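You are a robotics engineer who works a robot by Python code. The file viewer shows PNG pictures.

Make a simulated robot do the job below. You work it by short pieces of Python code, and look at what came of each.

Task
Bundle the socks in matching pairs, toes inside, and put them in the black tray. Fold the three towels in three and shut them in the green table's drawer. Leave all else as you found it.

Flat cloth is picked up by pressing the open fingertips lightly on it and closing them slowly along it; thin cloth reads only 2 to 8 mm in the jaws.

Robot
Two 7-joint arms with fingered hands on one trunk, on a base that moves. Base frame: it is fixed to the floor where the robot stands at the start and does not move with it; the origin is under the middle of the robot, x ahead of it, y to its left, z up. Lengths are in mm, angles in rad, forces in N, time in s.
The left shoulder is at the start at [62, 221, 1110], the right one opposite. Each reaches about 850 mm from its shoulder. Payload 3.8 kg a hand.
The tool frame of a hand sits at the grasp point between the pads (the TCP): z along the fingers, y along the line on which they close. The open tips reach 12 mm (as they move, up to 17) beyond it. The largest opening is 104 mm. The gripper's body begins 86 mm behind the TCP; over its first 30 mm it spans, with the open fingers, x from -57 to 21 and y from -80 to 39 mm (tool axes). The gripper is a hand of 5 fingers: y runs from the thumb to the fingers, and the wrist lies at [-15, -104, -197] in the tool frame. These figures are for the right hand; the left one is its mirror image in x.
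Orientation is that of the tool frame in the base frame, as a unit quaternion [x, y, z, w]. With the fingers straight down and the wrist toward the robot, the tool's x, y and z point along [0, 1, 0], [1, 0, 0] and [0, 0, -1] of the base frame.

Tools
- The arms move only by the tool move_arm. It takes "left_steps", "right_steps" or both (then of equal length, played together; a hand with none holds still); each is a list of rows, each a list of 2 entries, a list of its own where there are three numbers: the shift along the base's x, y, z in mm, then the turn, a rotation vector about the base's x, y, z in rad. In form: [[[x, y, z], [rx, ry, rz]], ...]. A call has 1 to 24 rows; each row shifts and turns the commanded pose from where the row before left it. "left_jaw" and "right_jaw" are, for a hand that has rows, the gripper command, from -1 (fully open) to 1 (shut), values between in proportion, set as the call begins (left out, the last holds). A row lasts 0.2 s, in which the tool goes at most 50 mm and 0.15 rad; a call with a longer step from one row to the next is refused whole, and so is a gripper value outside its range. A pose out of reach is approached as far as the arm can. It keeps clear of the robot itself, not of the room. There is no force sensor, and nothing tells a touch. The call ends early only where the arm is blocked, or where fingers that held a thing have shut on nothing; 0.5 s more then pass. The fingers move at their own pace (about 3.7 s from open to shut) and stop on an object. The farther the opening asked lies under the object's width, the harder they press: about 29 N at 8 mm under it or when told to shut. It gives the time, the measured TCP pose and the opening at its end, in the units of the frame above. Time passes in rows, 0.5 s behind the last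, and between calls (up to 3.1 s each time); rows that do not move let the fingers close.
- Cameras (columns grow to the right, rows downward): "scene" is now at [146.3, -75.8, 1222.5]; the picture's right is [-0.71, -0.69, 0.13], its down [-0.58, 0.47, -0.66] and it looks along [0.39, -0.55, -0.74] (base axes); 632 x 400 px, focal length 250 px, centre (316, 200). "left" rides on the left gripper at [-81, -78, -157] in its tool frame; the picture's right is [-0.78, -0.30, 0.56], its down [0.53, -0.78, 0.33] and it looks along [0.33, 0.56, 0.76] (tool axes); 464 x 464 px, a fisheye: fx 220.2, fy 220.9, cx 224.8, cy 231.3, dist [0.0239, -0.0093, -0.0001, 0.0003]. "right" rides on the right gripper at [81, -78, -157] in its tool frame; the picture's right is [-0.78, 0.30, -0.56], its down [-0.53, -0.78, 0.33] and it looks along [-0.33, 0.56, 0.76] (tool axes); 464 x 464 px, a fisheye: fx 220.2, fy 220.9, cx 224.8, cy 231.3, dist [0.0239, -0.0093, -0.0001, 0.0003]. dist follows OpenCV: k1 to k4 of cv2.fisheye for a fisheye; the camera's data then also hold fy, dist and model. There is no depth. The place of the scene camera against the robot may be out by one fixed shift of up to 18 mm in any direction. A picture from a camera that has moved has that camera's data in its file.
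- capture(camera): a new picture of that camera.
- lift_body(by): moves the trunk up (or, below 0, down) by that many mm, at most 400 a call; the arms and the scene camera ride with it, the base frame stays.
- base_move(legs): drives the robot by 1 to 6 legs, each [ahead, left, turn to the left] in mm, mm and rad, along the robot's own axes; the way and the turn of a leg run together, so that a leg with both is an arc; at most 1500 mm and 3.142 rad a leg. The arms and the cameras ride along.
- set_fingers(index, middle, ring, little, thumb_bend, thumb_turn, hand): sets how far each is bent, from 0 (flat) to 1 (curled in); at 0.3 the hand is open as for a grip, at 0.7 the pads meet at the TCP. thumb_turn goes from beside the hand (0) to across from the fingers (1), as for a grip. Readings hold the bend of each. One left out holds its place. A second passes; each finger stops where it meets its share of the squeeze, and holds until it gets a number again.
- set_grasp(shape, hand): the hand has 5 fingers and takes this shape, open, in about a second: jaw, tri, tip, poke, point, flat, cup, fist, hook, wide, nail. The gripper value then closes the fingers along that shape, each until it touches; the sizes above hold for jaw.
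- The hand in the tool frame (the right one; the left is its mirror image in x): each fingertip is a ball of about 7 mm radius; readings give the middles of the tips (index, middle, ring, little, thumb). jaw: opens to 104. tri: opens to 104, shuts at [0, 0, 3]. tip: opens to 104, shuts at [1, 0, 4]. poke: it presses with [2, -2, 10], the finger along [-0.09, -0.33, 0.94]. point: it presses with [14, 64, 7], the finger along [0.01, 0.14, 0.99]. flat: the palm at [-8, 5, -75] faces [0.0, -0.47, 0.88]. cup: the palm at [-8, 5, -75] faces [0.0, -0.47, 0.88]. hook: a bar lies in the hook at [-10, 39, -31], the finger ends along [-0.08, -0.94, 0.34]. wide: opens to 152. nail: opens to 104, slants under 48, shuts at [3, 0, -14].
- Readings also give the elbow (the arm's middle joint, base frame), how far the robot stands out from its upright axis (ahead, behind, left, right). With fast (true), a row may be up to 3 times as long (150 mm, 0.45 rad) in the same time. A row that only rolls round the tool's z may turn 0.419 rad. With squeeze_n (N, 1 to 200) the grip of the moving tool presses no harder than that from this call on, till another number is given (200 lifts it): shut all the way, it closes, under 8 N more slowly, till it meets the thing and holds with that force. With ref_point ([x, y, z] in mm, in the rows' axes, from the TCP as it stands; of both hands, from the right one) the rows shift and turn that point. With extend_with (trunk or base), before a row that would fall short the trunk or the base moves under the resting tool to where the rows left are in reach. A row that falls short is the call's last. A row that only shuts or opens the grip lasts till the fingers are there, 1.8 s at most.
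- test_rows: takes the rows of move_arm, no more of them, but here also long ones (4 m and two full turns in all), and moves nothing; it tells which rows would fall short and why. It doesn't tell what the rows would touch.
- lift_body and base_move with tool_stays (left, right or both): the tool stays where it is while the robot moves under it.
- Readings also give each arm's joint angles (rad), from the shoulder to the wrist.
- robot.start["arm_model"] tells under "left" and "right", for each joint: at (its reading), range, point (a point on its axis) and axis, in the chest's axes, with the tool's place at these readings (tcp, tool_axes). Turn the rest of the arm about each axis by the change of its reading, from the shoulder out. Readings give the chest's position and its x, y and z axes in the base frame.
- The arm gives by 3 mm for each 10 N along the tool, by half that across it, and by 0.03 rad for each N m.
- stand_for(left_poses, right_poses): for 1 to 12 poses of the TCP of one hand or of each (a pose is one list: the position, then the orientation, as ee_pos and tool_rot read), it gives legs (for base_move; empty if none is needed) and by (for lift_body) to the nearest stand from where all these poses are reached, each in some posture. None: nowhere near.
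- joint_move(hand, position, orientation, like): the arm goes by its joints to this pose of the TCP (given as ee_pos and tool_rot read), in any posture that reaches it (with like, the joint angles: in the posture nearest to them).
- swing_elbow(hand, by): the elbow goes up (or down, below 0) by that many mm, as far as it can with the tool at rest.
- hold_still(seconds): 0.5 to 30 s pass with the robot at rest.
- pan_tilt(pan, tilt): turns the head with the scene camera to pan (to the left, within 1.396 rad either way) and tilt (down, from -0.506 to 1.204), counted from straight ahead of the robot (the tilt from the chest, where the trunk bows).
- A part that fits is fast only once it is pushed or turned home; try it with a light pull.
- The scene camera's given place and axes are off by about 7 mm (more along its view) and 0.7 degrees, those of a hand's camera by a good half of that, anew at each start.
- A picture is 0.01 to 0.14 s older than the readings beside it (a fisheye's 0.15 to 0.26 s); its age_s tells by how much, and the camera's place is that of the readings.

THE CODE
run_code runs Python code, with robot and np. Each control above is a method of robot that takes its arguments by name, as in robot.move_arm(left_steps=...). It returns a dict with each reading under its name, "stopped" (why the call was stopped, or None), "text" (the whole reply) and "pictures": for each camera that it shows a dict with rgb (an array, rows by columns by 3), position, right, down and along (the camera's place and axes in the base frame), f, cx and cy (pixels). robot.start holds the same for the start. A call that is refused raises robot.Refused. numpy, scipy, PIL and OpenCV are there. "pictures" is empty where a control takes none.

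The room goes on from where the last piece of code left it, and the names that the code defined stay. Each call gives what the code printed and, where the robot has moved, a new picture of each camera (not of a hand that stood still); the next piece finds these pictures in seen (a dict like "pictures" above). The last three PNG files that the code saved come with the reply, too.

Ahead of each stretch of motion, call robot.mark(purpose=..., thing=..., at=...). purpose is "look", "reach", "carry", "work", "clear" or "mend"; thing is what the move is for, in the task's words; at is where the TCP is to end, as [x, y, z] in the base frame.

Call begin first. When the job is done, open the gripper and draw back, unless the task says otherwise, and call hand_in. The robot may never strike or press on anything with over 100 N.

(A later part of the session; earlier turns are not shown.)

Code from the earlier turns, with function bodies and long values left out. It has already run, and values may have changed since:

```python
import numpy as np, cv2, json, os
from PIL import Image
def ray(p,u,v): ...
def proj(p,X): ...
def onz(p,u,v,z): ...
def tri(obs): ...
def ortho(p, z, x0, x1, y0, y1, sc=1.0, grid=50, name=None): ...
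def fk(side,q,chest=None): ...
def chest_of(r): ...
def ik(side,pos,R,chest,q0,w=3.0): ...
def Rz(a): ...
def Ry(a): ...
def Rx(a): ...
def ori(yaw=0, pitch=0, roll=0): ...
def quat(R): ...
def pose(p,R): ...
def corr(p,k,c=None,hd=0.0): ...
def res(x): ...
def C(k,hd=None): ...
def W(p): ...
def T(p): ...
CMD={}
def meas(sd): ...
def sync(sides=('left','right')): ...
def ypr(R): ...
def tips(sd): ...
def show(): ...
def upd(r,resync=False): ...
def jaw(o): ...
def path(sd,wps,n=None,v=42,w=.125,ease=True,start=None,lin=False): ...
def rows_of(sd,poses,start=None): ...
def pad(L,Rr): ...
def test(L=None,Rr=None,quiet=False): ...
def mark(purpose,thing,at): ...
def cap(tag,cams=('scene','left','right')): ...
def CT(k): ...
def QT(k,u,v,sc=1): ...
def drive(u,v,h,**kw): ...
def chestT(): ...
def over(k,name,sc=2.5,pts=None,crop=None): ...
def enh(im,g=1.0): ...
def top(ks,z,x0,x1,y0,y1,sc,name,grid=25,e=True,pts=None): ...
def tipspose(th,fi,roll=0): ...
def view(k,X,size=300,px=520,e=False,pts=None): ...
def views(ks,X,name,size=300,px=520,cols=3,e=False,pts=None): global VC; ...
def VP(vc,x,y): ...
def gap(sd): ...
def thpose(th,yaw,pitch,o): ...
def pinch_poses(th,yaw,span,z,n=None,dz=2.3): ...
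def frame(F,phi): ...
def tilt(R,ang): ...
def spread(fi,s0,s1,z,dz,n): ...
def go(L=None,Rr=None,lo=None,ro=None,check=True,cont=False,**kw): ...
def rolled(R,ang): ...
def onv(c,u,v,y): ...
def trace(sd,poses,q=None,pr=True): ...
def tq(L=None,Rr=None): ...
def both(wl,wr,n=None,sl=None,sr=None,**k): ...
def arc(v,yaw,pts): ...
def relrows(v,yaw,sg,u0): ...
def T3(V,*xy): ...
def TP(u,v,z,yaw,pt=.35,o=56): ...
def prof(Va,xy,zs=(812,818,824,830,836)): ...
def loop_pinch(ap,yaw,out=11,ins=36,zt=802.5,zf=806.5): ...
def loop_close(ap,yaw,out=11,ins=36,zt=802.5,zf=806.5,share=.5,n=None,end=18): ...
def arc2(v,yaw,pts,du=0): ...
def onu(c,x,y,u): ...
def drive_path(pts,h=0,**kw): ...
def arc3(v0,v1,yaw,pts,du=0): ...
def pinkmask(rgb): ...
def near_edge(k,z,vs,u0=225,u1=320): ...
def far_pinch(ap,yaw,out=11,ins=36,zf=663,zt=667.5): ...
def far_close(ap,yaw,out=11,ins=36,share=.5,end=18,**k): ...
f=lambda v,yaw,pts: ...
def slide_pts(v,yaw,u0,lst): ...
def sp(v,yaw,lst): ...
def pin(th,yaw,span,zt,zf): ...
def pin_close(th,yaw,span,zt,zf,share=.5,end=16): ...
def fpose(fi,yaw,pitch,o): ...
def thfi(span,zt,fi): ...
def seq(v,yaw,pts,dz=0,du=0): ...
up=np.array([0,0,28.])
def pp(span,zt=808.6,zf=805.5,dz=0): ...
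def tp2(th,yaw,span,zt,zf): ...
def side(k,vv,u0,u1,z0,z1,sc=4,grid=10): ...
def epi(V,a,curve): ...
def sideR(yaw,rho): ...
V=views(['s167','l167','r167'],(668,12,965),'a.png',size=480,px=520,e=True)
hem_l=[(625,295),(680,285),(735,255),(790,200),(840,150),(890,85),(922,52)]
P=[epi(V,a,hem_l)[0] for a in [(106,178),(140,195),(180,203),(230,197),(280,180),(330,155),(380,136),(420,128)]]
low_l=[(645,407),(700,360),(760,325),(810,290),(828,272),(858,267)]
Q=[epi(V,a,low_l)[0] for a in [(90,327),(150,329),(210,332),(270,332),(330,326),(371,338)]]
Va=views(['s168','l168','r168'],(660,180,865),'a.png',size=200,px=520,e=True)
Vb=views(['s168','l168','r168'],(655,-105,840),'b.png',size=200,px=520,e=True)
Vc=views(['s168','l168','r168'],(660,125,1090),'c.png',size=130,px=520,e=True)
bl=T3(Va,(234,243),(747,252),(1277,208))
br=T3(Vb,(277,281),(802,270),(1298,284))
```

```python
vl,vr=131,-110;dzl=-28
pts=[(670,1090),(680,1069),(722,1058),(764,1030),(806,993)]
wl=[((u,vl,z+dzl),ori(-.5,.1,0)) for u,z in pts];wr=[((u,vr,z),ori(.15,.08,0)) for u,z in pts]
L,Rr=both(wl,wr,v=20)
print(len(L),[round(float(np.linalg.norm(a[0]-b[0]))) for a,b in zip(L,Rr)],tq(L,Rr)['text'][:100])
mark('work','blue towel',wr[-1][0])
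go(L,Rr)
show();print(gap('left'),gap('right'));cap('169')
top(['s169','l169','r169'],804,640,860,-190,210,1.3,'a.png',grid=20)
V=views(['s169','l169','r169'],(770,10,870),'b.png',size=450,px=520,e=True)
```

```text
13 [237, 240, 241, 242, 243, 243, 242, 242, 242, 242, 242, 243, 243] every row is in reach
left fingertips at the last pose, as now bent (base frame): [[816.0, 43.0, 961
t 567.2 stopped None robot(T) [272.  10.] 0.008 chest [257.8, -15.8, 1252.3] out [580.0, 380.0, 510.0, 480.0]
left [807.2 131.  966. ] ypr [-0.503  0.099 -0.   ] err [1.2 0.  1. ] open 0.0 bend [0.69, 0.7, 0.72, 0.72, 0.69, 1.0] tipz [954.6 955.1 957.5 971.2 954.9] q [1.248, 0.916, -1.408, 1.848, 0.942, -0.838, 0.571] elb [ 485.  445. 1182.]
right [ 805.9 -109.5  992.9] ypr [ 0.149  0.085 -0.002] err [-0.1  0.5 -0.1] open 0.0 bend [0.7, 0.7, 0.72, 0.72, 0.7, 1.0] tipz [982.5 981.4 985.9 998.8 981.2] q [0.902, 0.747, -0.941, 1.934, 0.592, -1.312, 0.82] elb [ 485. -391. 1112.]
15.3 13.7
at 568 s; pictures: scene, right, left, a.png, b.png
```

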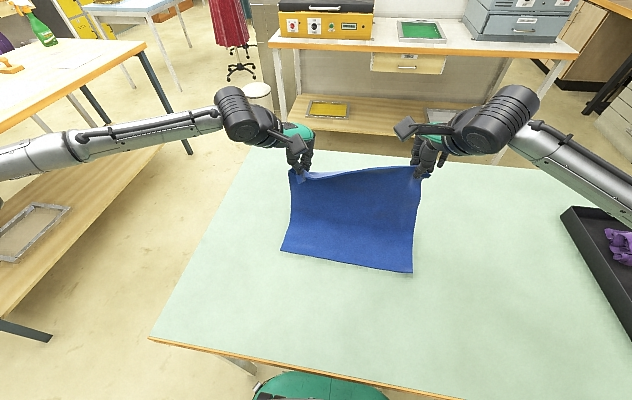

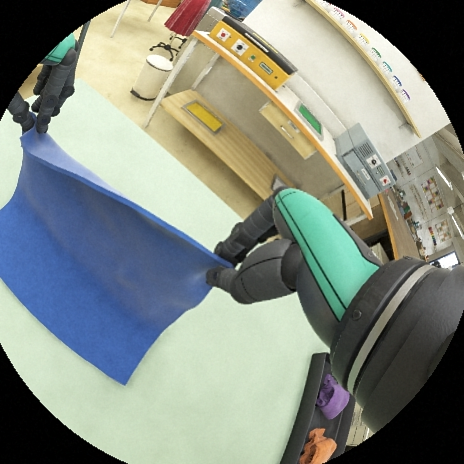

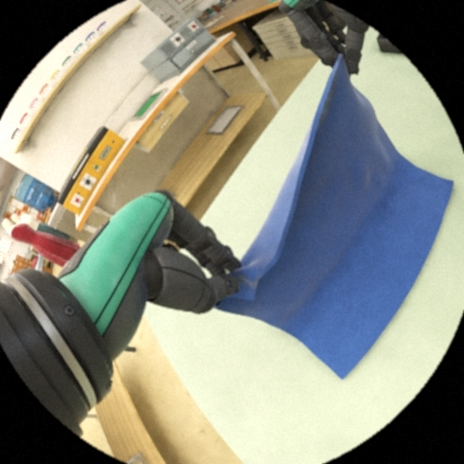

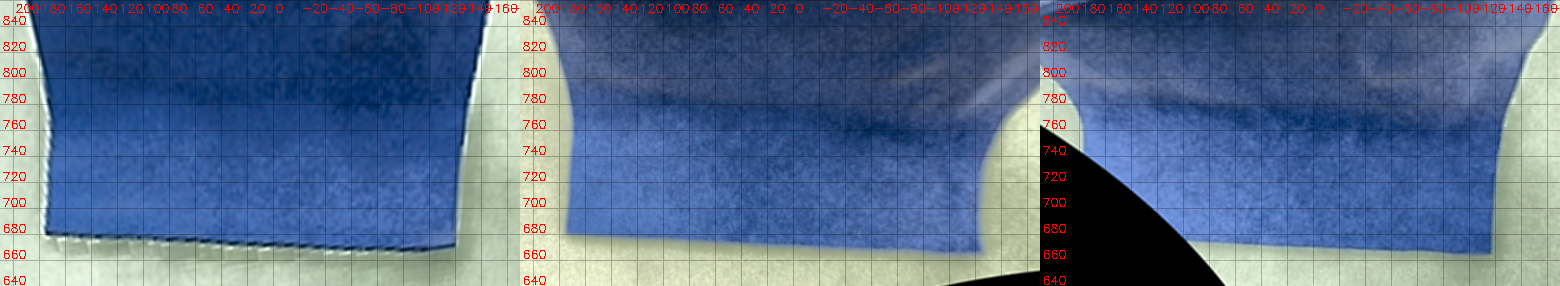

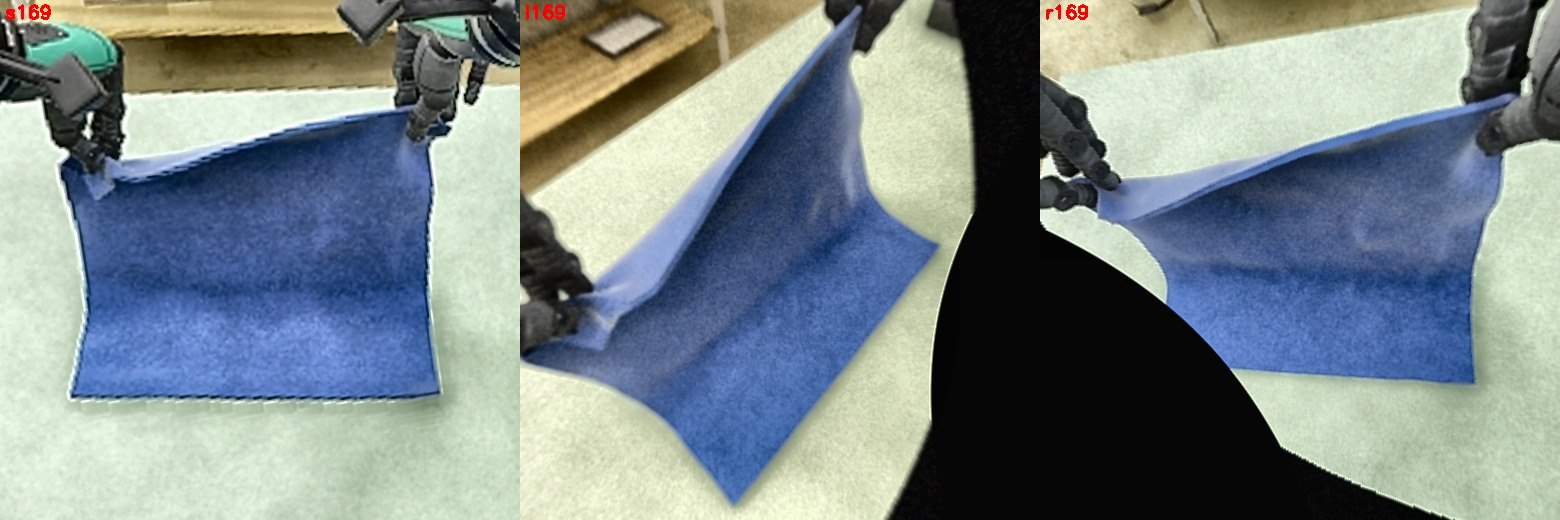

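```python
rs=[(440,394),(434,350),(429,300),(430,260),(433,220),(435,190),(430,160),(428,143)]
rl=[(938,244),(905,228),(880,206),(866,180),(860,140),(860,110),(850,85),(853,55)]
rr=[(1474,383),(1472,330),(1472,290),(1478,250),(1488,215),(1497,195),(1502,160)]
PR=np.array([epi(V,a,rl)[0] for a in rr]);print(PR,np.linalg.norm(np.diff(PR,axis=0),axis=1).cumsum())
PR=np.array([epi(V,a,rl)[0] for a in rs]);print(PR,np.linalg.norm(np.diff(PR,axis=0),axis=1).cumsum())
ls=[(72,398),(80,350),(88,305),(85,270),(78,225),(70,195),(63,165)]
ll=[(735,505),(700,465),(675,430),(655,410),(625,392),(590,375),(555,367),(522,358)]
PL=np.array([epi(V,a,ll)[0] for a in ls]);print(PL,np.linalg.norm(np.diff(PL,axis=0),axis=1).cumsum())
Image.fromarray(np.hstack([side('l169',-141,640,860,790,1020,sc=3),side('r169',173,640,860,790,1020,sc=3)])).save('a.png')
```

```text
[[ 667.2 -132.   820.7]
 [ 711.5 -139.4  807.2]
 [ 746.7 -140.2  818.6]
 [ 774.4 -137.6  855.8]
 [ 788.6 -132.6  900.9]
 [ 794.2 -131.8  922.4]
 [ 807.8 -129.3  943.1]] [ 46.89882728  83.90747492 130.36056954 177.90686277 200.13859684
 225.03237117]
[[ 666.4 -138.9  811. ]
 [ 714.6 -144.6  801.3]
 [ 755.3 -144.1  821.3]
 [ 777.6 -143.6  852.4]
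 [ 791.6 -141.6  889.8]
 [ 799.8 -139.3  918.9]
 [ 809.6 -132.1  944.5]
 [ 808.7 -126.6  963.9]] [ 49.49565638  94.84695184 133.1190043  173.1035013  203.42412134
 231.76561037 251.950258  ]
[[679.6 174.  801.8]
 [722.7 171.  809.2]
 [752.9 162.4 834.9]
 [723.8 145.  921.8]
 [818.5 172.4 867.8]
 [813.2 169.6 912.2]
 [803.  164.1 956.4]] [ 43.83343473  84.41039864 177.69051442 290.09536307 334.89815316
 380.59202583]
at 568 s; pictures: a.png
```

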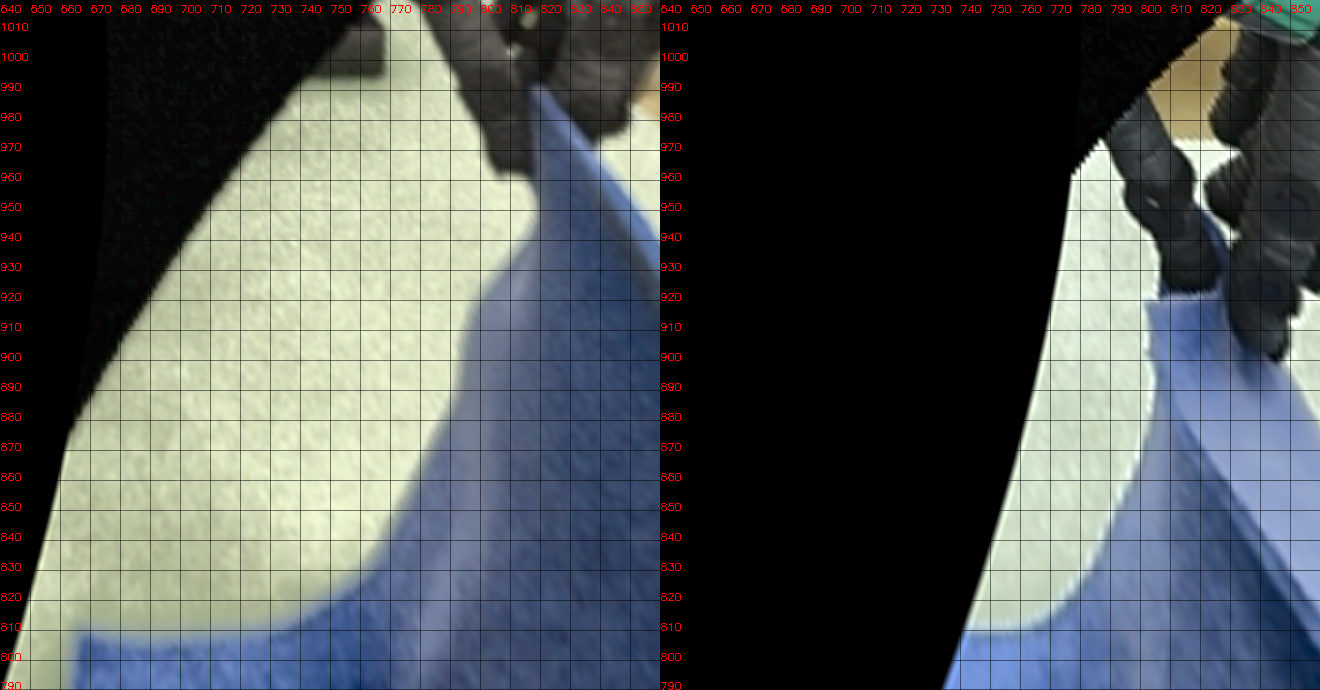

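```python
wl=[((u,vl,z),ori(-.5,.1,0)) for u,z in [(772,964),(740,956),(700,919)]]
wr=[((u,vr,z),ori(.15,.08,0)) for u,z in [(768,992),(730,980),(680,932)]]
L,Rr=both(wl,wr,v=20)
print(len(L),[round(float(np.linalg.norm(a[0]-b[0]))) for a,b in zip(L,Rr)],tq(L,Rr)['text'][:100])
mark('work','blue towel',(590,vr,843))
go(L,Rr)
show();cap('170')
top(['s170','l170','r170'],810,620,840,-190,210,1.3,'a.png',grid=20)
V=views(['s170','l170','r170'],(720,10,850),'b.png',size=450,px=520,e=True)
Image.fromarray(np.hstack([side('l170',-141,620,840,790,960,sc=3),side('r170',173,620,840,790,960,sc=3)])).save('c.png')
```

```text
9 [243, 243, 243, 243, 242, 242, 242, 242, 242] every row is in reach
left fingertips at the last pose, as now bent (base frame): [[711.0, 53.0, 915
t 569.9 stopped None robot(T) [272.  10.] 0.008 chest [257.8, -15.8, 1252.3] out [470.0, 380.0, 540.0, 520.0]
left [701.1 131.2 920.5] ypr [-0.503  0.102  0.001] err [1.1 0.2 1.5] open 0.0 bend [0.69, 0.7, 0.72, 0.72, 0.69, 1.0] tipz [909.1 909.6 912.1 925.8 909.4] q [1.047, 1.105, -1.435, 2.196, 0.604, -0.841, 0.845] elb [ 431.  479. 1169.]
right [ 679.4 -110.1  933. ] ypr [ 0.149  0.081 -0.003] err [-0.6 -0.1  1. ] open 0.0 bend [0.7, 0.7, 0.72, 0.72, 0.7, 1.0] tipz [922.6 921.5 926.  939.  921.3] q [0.625, 0.962, -1.019, 2.327, 0.347, -1.314, 1.079] elb [ 415. -436. 1102.]
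at 570 s; pictures: scene, right, left, a.png, b.png, c.png
```

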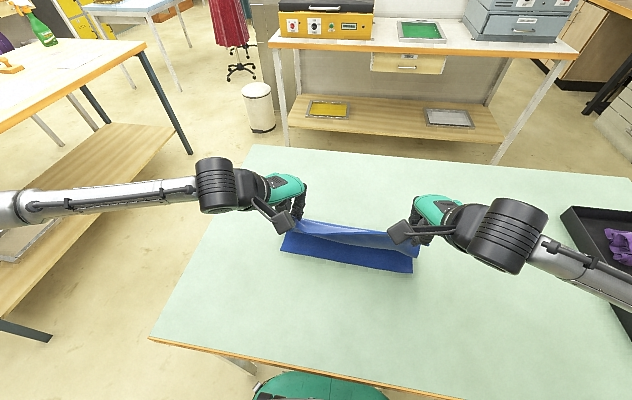

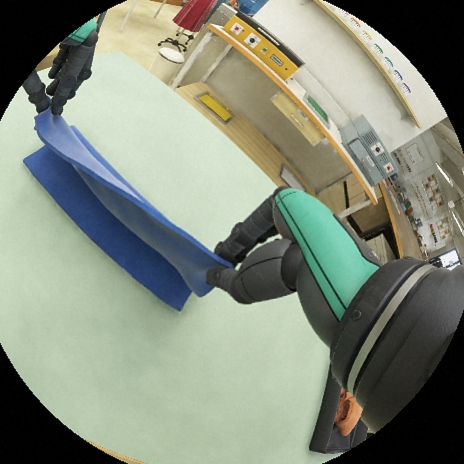

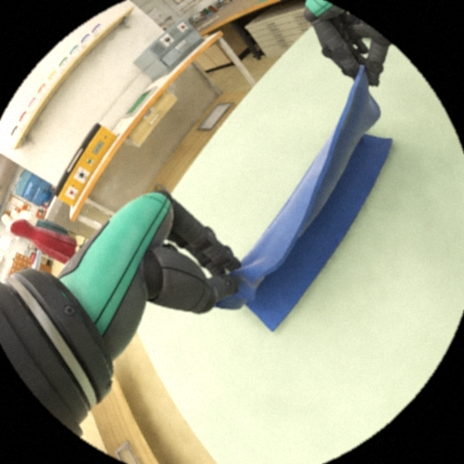

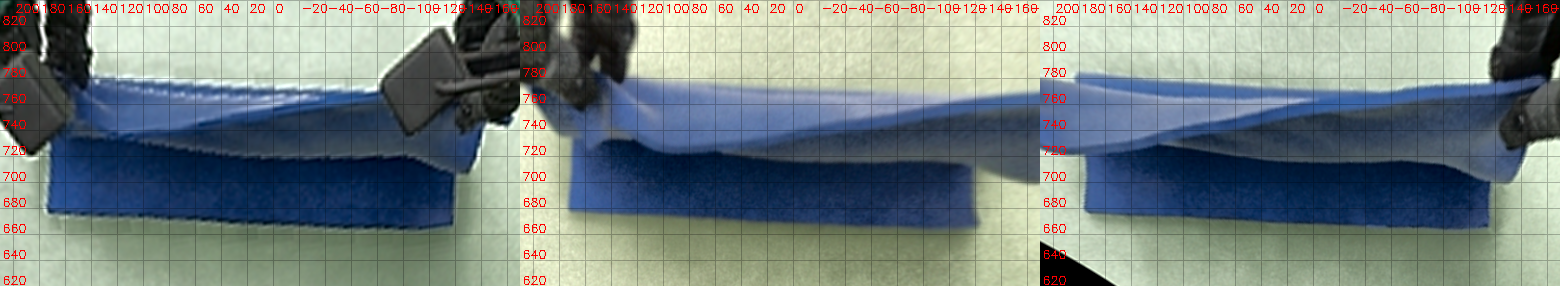

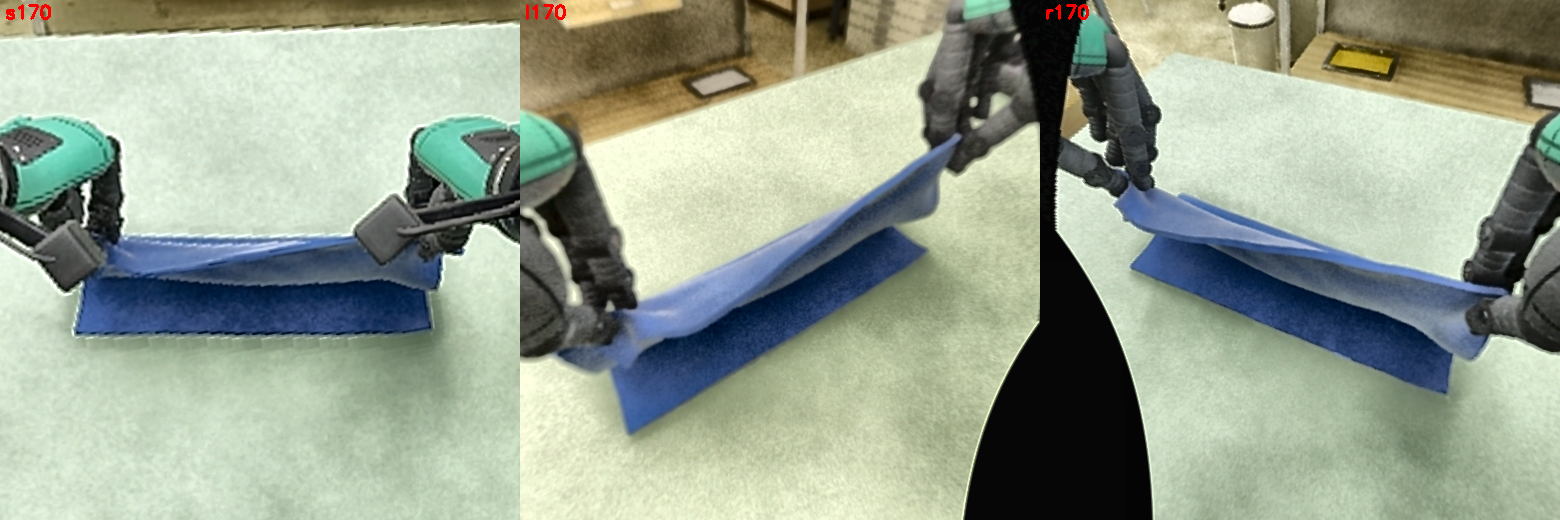

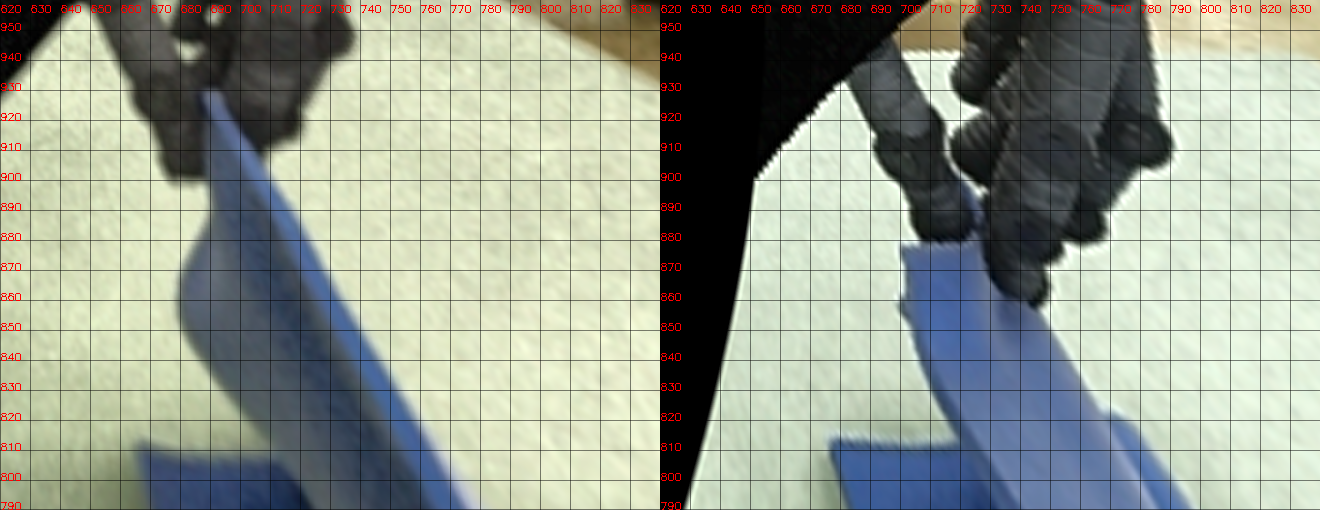

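```python
wl=[((u,vl,z),ori(-.5,t,0)) for u,z,t in [(655,880,.15),(625,853,.2),(612,838,.22)]]
wr=[((u,vr,z),ori(.15,t,0)) for u,z,t in [(625,880,.17),(595,851,.27),(583,838,.32)]]
L,Rr=both(wl,wr,v=20)
print(len(L),[round(float(np.linalg.norm(a[0]-b[0]))) for a,b in zip(L,Rr)],tq(L,Rr)['text'][:300])
mark('work','blue towel',wr[-1][0])
go(L,Rr)
show();cap('171')
top(['s171','l171','r171'],814,540,820,-190,210,1.3,'a.png',grid=20)
V=views(['s171','l171','r171'],(680,10,820),'b.png',size=450,px=520,e=True)
Image.fromarray(np.hstack([side('l171',-141,560,800,780,880,sc=3),side('r171',173,560,800,780,880,sc=3)])).save('c.png')
```

```text
9 [242, 242, 242, 242, 242, 242, 242, 243, 243] every row is in reach
left fingertips at the last pose, as now bent (base frame): [[624.0, 62.0, 835.0], [634.0, 75.0, 835.0], [638.0, 92.0, 838.0], [647.0, 105.0, 851.0], [617.0, 78.0, 834.0]]
right fingertips at the last pose, as now bent (base frame): [[573.0, -160.0, 836.0], [575.0, -174.0, 835.
t 572.4 stopped None robot(T) [272.  10.] 0.008 chest [257.6, -15.8, 1252.7] out [380.0, 380.0, 550.0, 530.0]
left [613.3 131.4 839.3] ypr [-0.5    0.221  0.001] err [1.3 0.4 1.3] open 0.0 bend [0.68, 0.7, 0.72, 0.72, 0.69, 1.0] tipz [828.5 829.  830.8 844.6 827. ] q [0.665, 1.19, -1.503, 2.29, -0.154, -0.726, 1.274] elb [ 376.  492. 1141.]
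right [ 582.8 -109.2  838.5] ypr [ 0.15   0.32  -0.001] err [-0.2  0.8  0.5] open 0.0 bend [0.7, 0.7, 0.72, 0.72, 0.7, 1.0] tipz [829.1 826.9 831.5 844.3 825.8] q [0.185, 1.051, -1.243, 2.354, -0.564, -1.122, 1.503] elb [ 332. -450. 1084.]
at 574 s; pictures: scene, right, left, a.png, b.png, c.png
```

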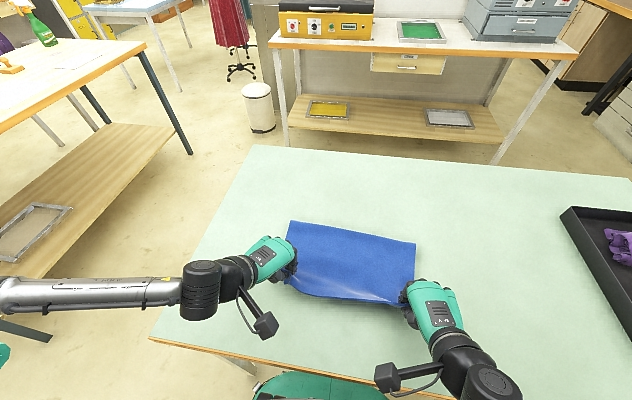

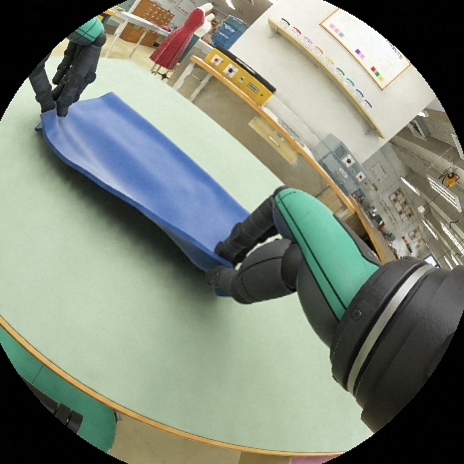

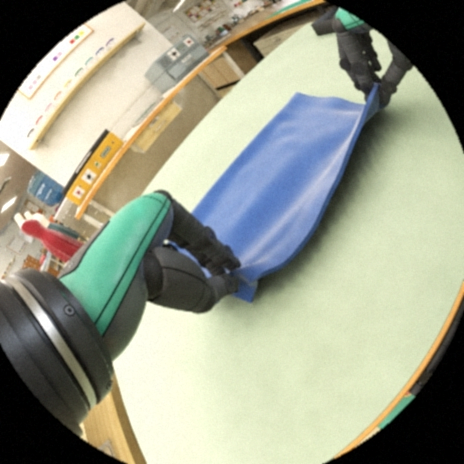

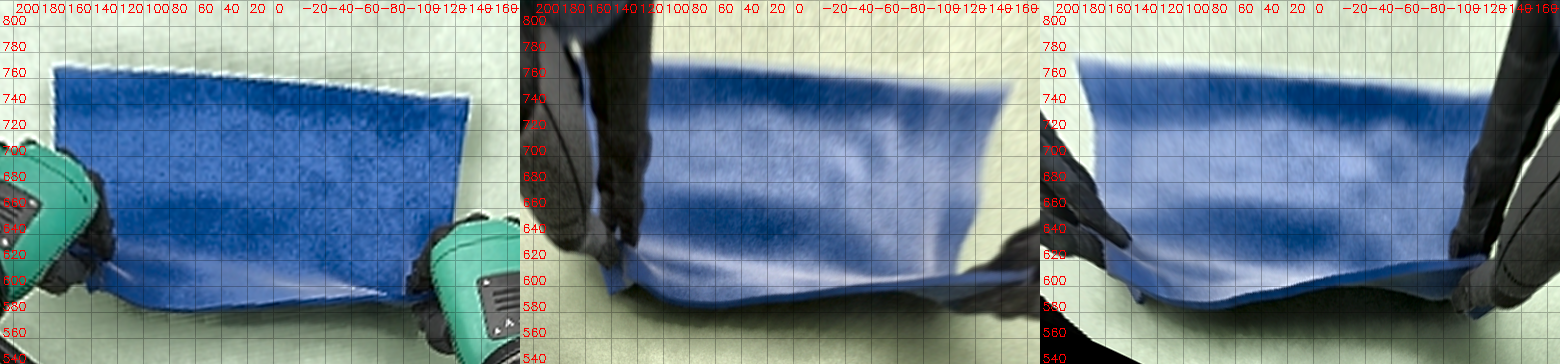

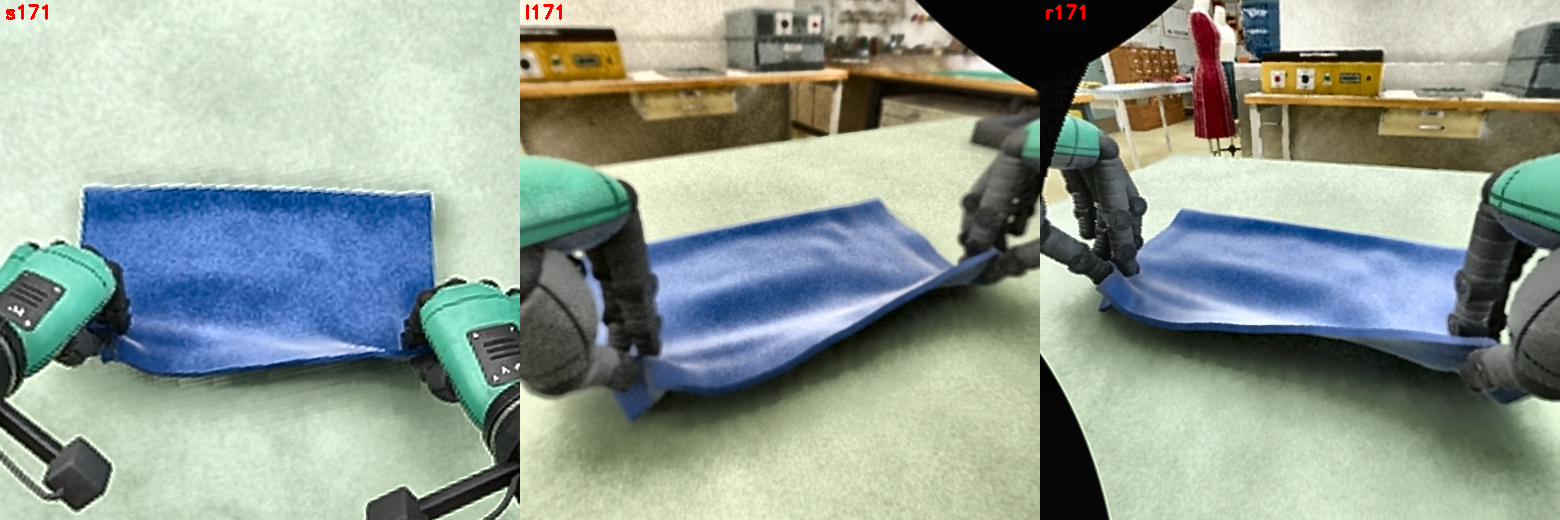

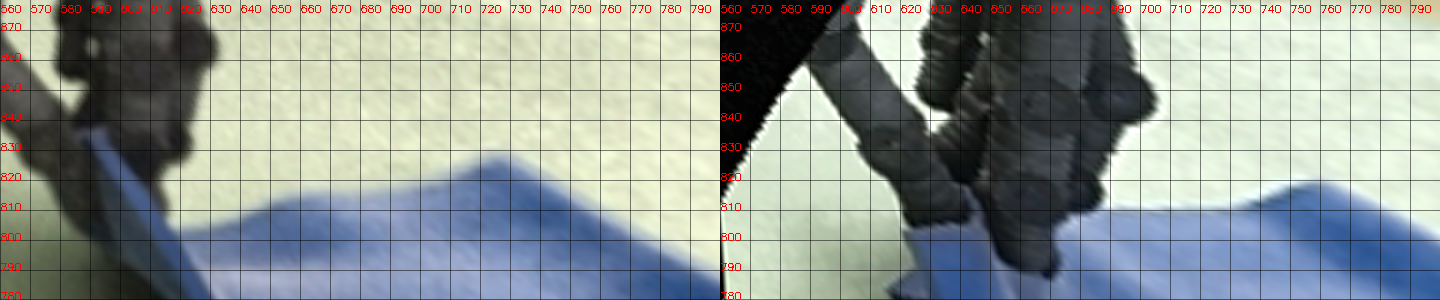

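```python
KF=dict(zf=803,zt=806)
pL,RL=CMD['left'];pR,RR=CMD['right']
L=[(pL+np.array(d),ori(-.5,t,0)) for d,t in [((-1,1,0),.22),((-3,2,0),.22),((-6,3,1),.21),((-10,5,4),.19),((-14,6,14),.15),((-14,6,28),.1),((-10,5,38),.06)]]
Rr=[(pR+np.array(d),ori(.15,t,0)) for d,t in [((-1,0,0),.32),((-3,0,0),.31),((-6,-1,1),.28),((-10,-2,4),.22),((-13,-2,14),.14),((-10,-2,27),.06),((-2,-2,36),.0)]]
print(tq(L,Rr)['text'][:300])
mark('clear','blue towel',Rr[-1][0])
go(L,Rr,lo=33,ro=33)
show();cap('172')
top(['s172','l172','r172'],808,520,820,-190,210,1.3,'a.png',grid=20)
V=views(['s172','l172','r172'],(660,10,820),'b.png',size=450,px=520,e=True)
```

```text
every row is in reach
left fingertips at the last pose, as now bent (base frame): [[614.0, 68.0, 872.0], [624.0, 82.0, 872.0], [628.0, 98.0, 876.0], [639.0, 110.0, 889.0], [606.0, 84.0, 873.0]]
right fingertips at the last pose, as now bent (base frame): [[569.0, -162.0, 871.0], [571.0, -176.0, 869.
t 576.3 stopped None robot(T) [272.  10.] 0.008 chest [257.7, -16.0, 1251.9] out [400.0, 380.0, 550.0, 520.0]
left [603.1 136.3 876.8] ypr [-0.499  0.061 -0.   ] err [1.1 0.3 0.8] open 34.8 bend [0.57, 0.57, 0.57, 0.57, 0.56, 1.0] tipz [866.9 867.  871.2 883.  864.5] q [0.82, 1.225, -1.484, 2.405, 0.276, -0.88, 1.035] elb [ 387.  496. 1161.]
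right [ 580.1 -111.3  874.4] ypr [ 0.148 -0.003  0.   ] err [-0.9  0.7  0.4] open 33.6 bend [0.57, 0.57, 0.57, 0.57, 0.57, 1.0] tipz [864.1 863.3 866.7 879.9 864.3] q [0.394, 1.051, -1.131, 2.468, 0.115, -1.312, 1.22] elb [ 368. -451. 1096.]
at 576 s; pictures: scene, right, left, a.png, b.png
```

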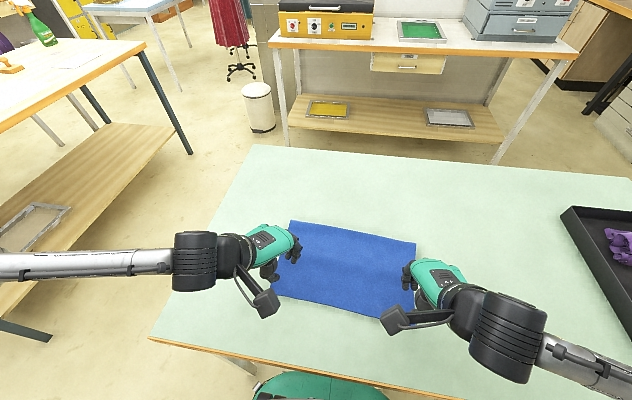

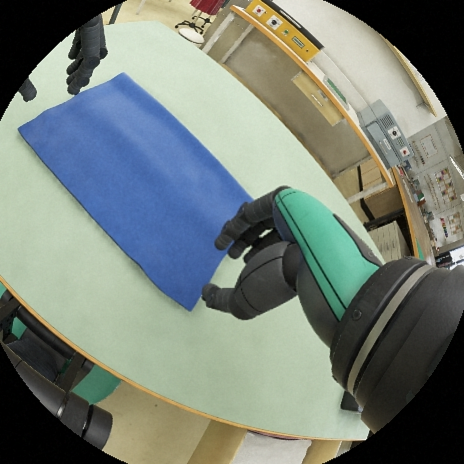

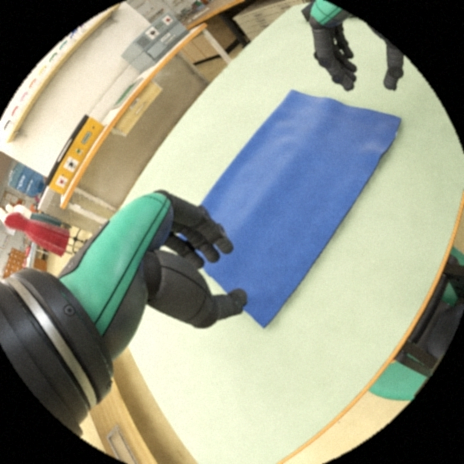

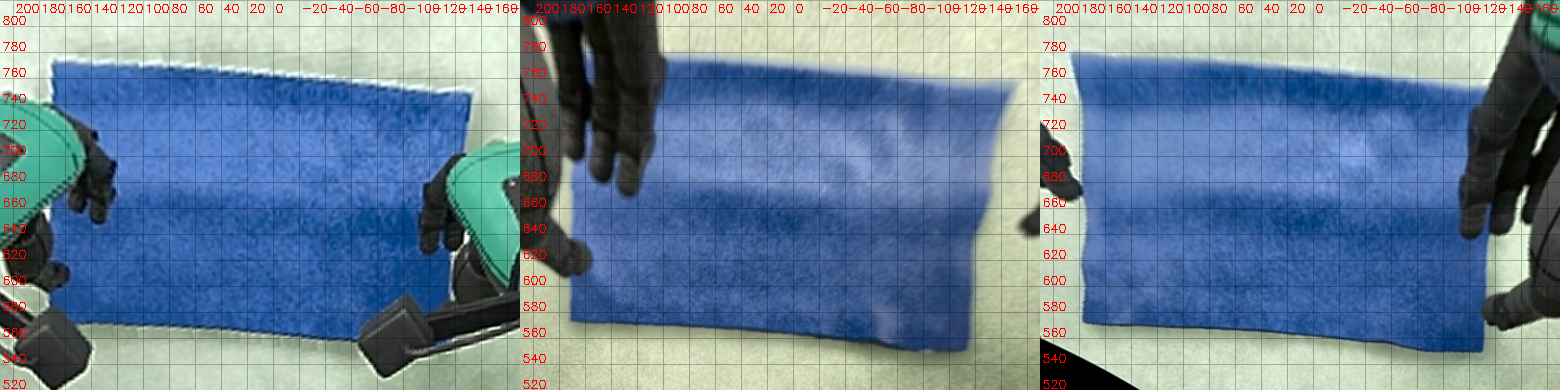

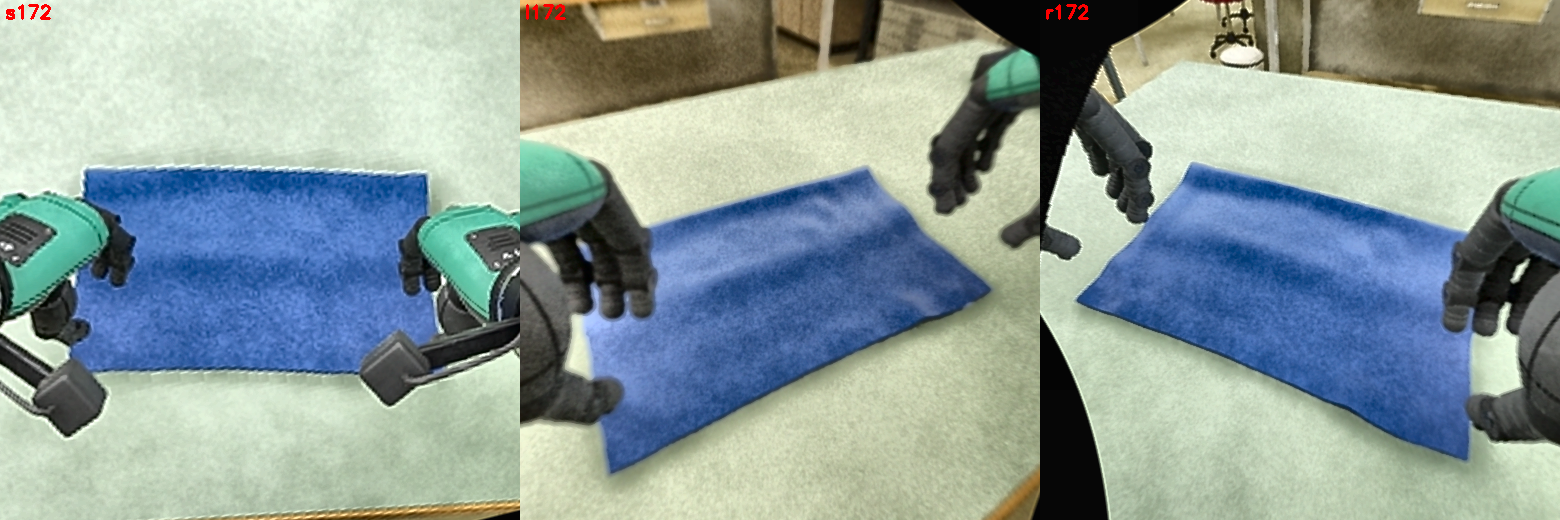

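```python
ph=-.085;apl=(765,124);apr=(746,-96)
pl,Rl,o=far_pinch(apl,ph-.12,**KF);pr,Rr_,_=far_pinch(apr,ph+.12,**KF)
wl=[((680,130,878),ori(-.35,0,0)),(pl+[-6,0,38],Rl),(pl+up,Rl)]
wr=[((660,-104,876),ori(.1,-.03,0)),(pr+[-6,0,38],Rr_),(pr+up,Rr_)]
L,Rr=both(wl,wr)
print(len(L),tq(L,Rr)['text'][:60])
mark('reach','blue towel',pr)
go(L,Rr,lo=o,ro=o)
cap('173')
top(['l173','r173'],812,680,800,-160,190,2.2,'a.png',grid=10,pts=list(tips('left'))+list(tips('right')))
Image.fromarray(np.hstack([side('l173',-140,640,800,780,860,sc=4),side('r173',168,640,800,780,860,sc=4)])).save('c.png')
```

```text
6 every row is in reach
left fingertips at the last pose, as n
at 578 s; pictures: scene, right, left, a.png, c.png
```

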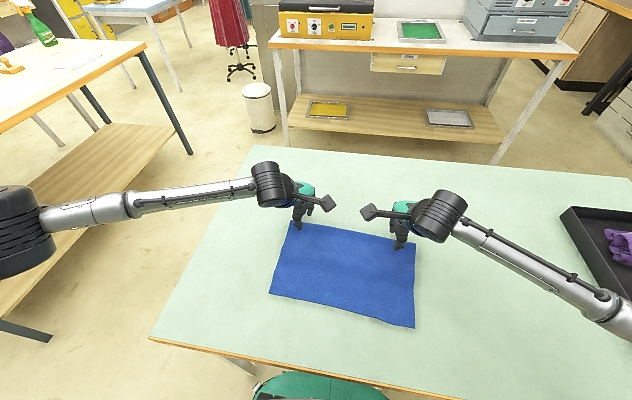

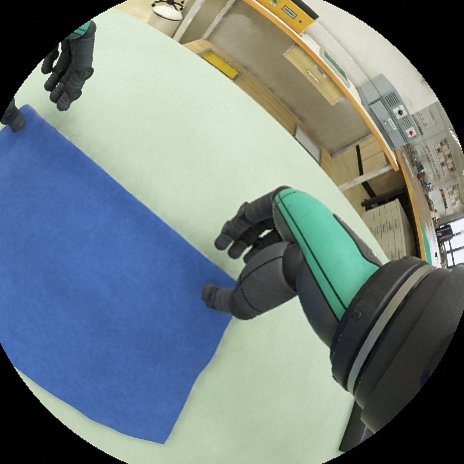

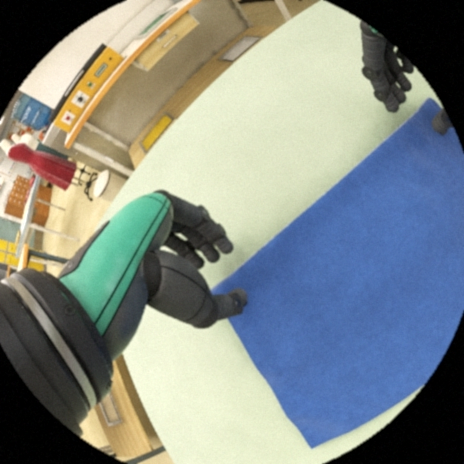

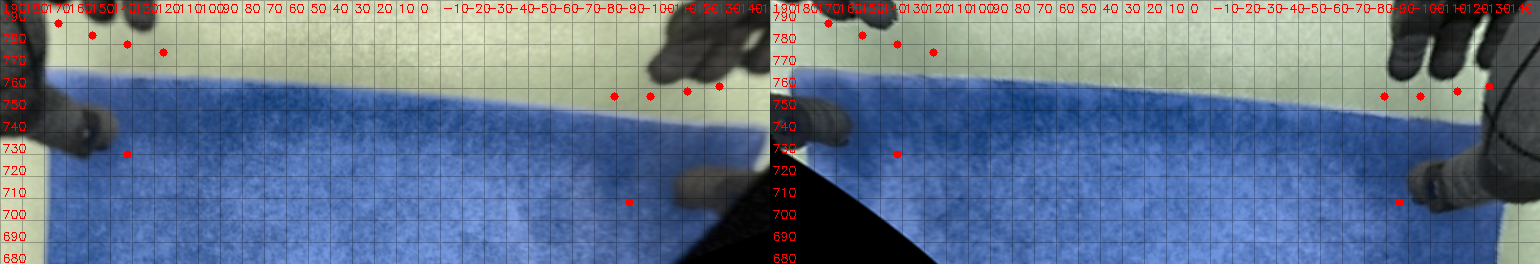

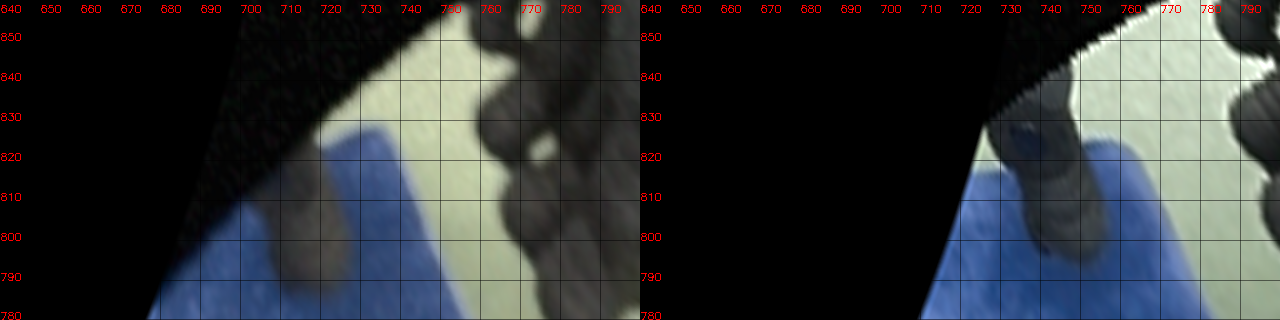

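```python
apl=(764.5,123);apr=(744,-96)
pl,Rl,o=far_pinch(apl,ph-.12,**KF);pr,Rr_,_=far_pinch(apr,ph+.12,**KF)
L1=[(pl+[0,0,dz],Rl) for dz in (20,9,2.5,0)];R1=[(pr+[0,0,dz],Rr_) for dz in (20,9,2.5,0)]
Lc=far_close(apl,ph-.12,**KF);Rc=far_close(apr,ph+.12,**KF)
go(L1,R1)
go(Lc+[Lc[-1]]*2,Rc+[Rc[-1]]*2,lo=0,ro=0)
show();print(gap('left'),gap('right'));cap('174')
V=views(['l174','r174'],(755,120,815),'a.png',size=120,px=520,cols=2,e=True)
V=views(['l174','r174'],(735,-96,815),'b.png',size=120,px=520,cols=2,e=True)
```

```text
t 581.3 stopped None robot(T) [272.  10.] 0.008 chest [257.3, -15.7, 1253.2] out [540.0, 380.0, 460.0, 450.0]
left [753.9 125.1 816.5] ypr [-0.21  -0.162 -0.001] err [ 1.1 -0.3  1.5] open 0.0 bend [0.69, 0.7, 0.72, 0.72, 0.69, 1.0] tipz [803.6 804.4 808.6 820.8 808.8] q [1.0, 0.73, -1.447, 1.691, 0.681, -1.018, 0.932] elb [ 491.  405. 1117.]
right [731.2 -95.3 816.4] ypr [ 0.03  -0.164 -0.   ] err [-0.9  1.1  1.4] open 0.0 bend [0.7, 0.71, 0.72, 0.72, 0.69, 1.0] tipz [805.1 803.7 808.4 821.2 808.6] q [0.649, 0.646, -1.066, 1.78, 0.431, -1.267, 0.981] elb [ 451. -366. 1054.]
16.0 14.6
at 581 s; pictures: scene, right, left, a.png, b.png
```

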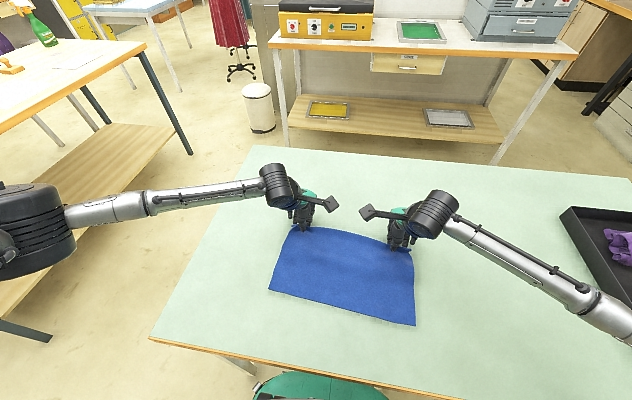

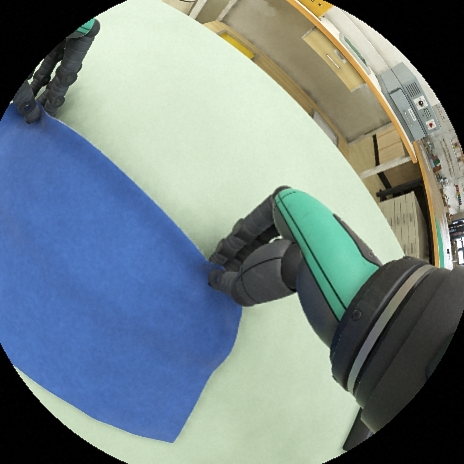

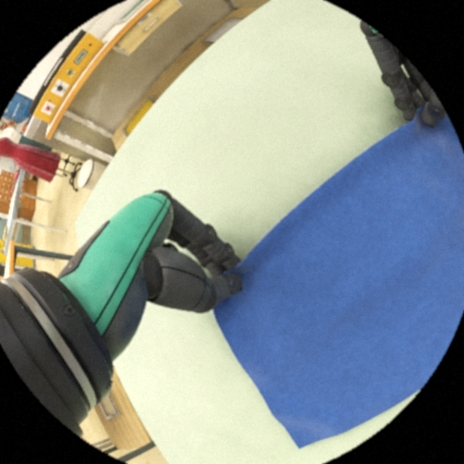

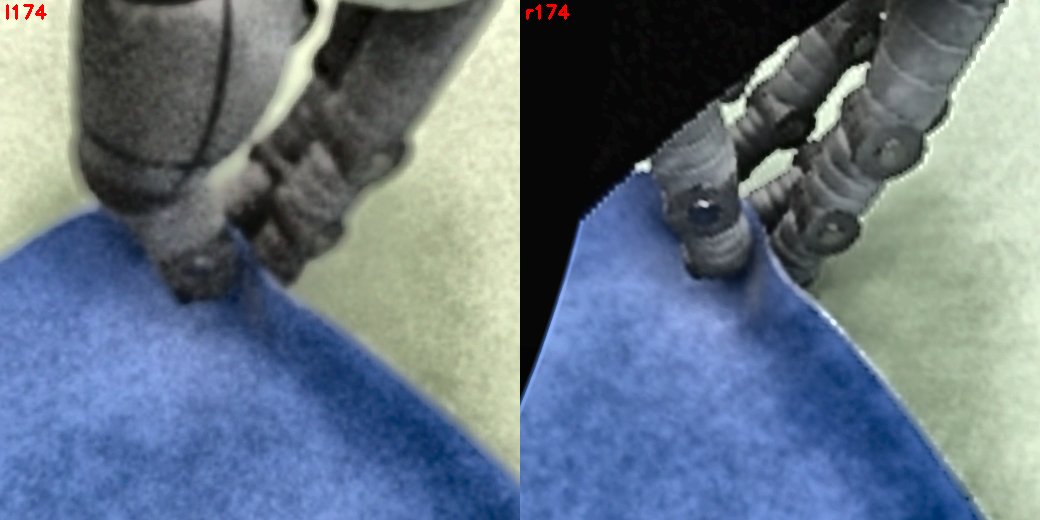

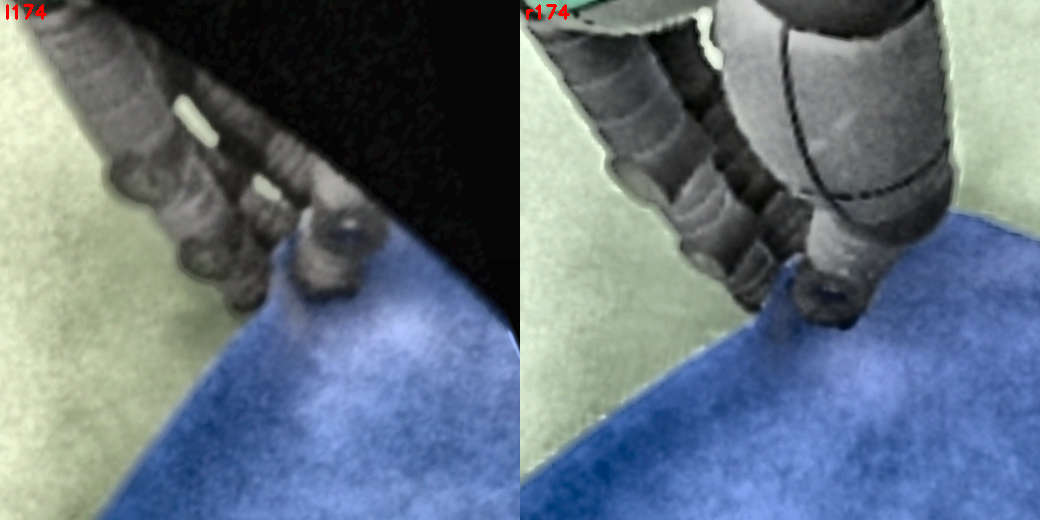

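```python
pL=CMD['left'][0];pR=CMD['right'][0];print(np.linalg.norm(pL-pR))
wl=[(pL+[-1,0,20],ori(-.2,-.13,0)),((732,108,900),ori(-.17,-.05,0)),((712,80,975),ori(-.14,0,0)),((702,61,1030),ori(-.12,0,0))]
wr=[(pR+[0,0,20],ori(.04,-.13,0)),((718,-112,900),ori(.07,-.05,0)),((707,-140,975),ori(.1,0,0)),((702,-159,1030),ori(.12,0,0))]
L,Rr=both(wl,wr,v=30)
print(len(L),[round(float(np.linalg.norm(a[0]-b[0]))) for a,b in zip(L,Rr)],tq(L,Rr)['text'][:200])
mark('carry','blue towel',wr[-1][0])
go(L,Rr)
show();print(gap('left'),gap('right'));cap('175')
V=views(['s175','l175','r175'],(702,-49,935),'a.png',size=420,px=520,e=True)
```

```text
222.81232554900492
10 [223, 222, 221, 221, 220, 220, 220, 220, 220, 220] every row is in reach
left fingertips at the last pose, as now bent (base frame): [[709.0, -16.0, 1026.0], [713.0, 0.0, 1026.0], [712.0, 18.0, 1030.0], [717.0, 32.0, 1043.0], [696.0, -7.0, 1028.0]]
ri
t 583.9 stopped None robot(T) [272.  10.] 0.008 chest [257.8, -15.8, 1252.7] out [480.0, 380.0, 450.0, 540.0]
left [ 702.9   61.1 1030.8] ypr [-0.126 -0.002  0.004] err [0.9 0.1 0.8] open 0.0 bend [0.68, 0.7, 0.72, 0.72, 0.69, 1.0] tipz [1018.8 1019.3 1023.  1035.8 1020.5] q [1.234, 0.716, -1.267, 2.196, 0.744, -1.567, 1.22] elb [ 521.  403. 1169.]
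right [ 701.  -158.8 1030.8] ypr [ 0.114  0.004 -0.004] err [-1.   0.2  0.8] open 0.0 bend [0.7, 0.7, 0.72, 0.72, 0.69, 1.0] tipz [1019.9 1019.2 1022.9 1036.2 1020.7] q [0.782, 1.044, -0.77, 2.328, 0.78, -1.473, 0.923] elb [ 426. -453. 1143.]
14.4 12.8
at 585 s; pictures: scene, right, left, a.png
```

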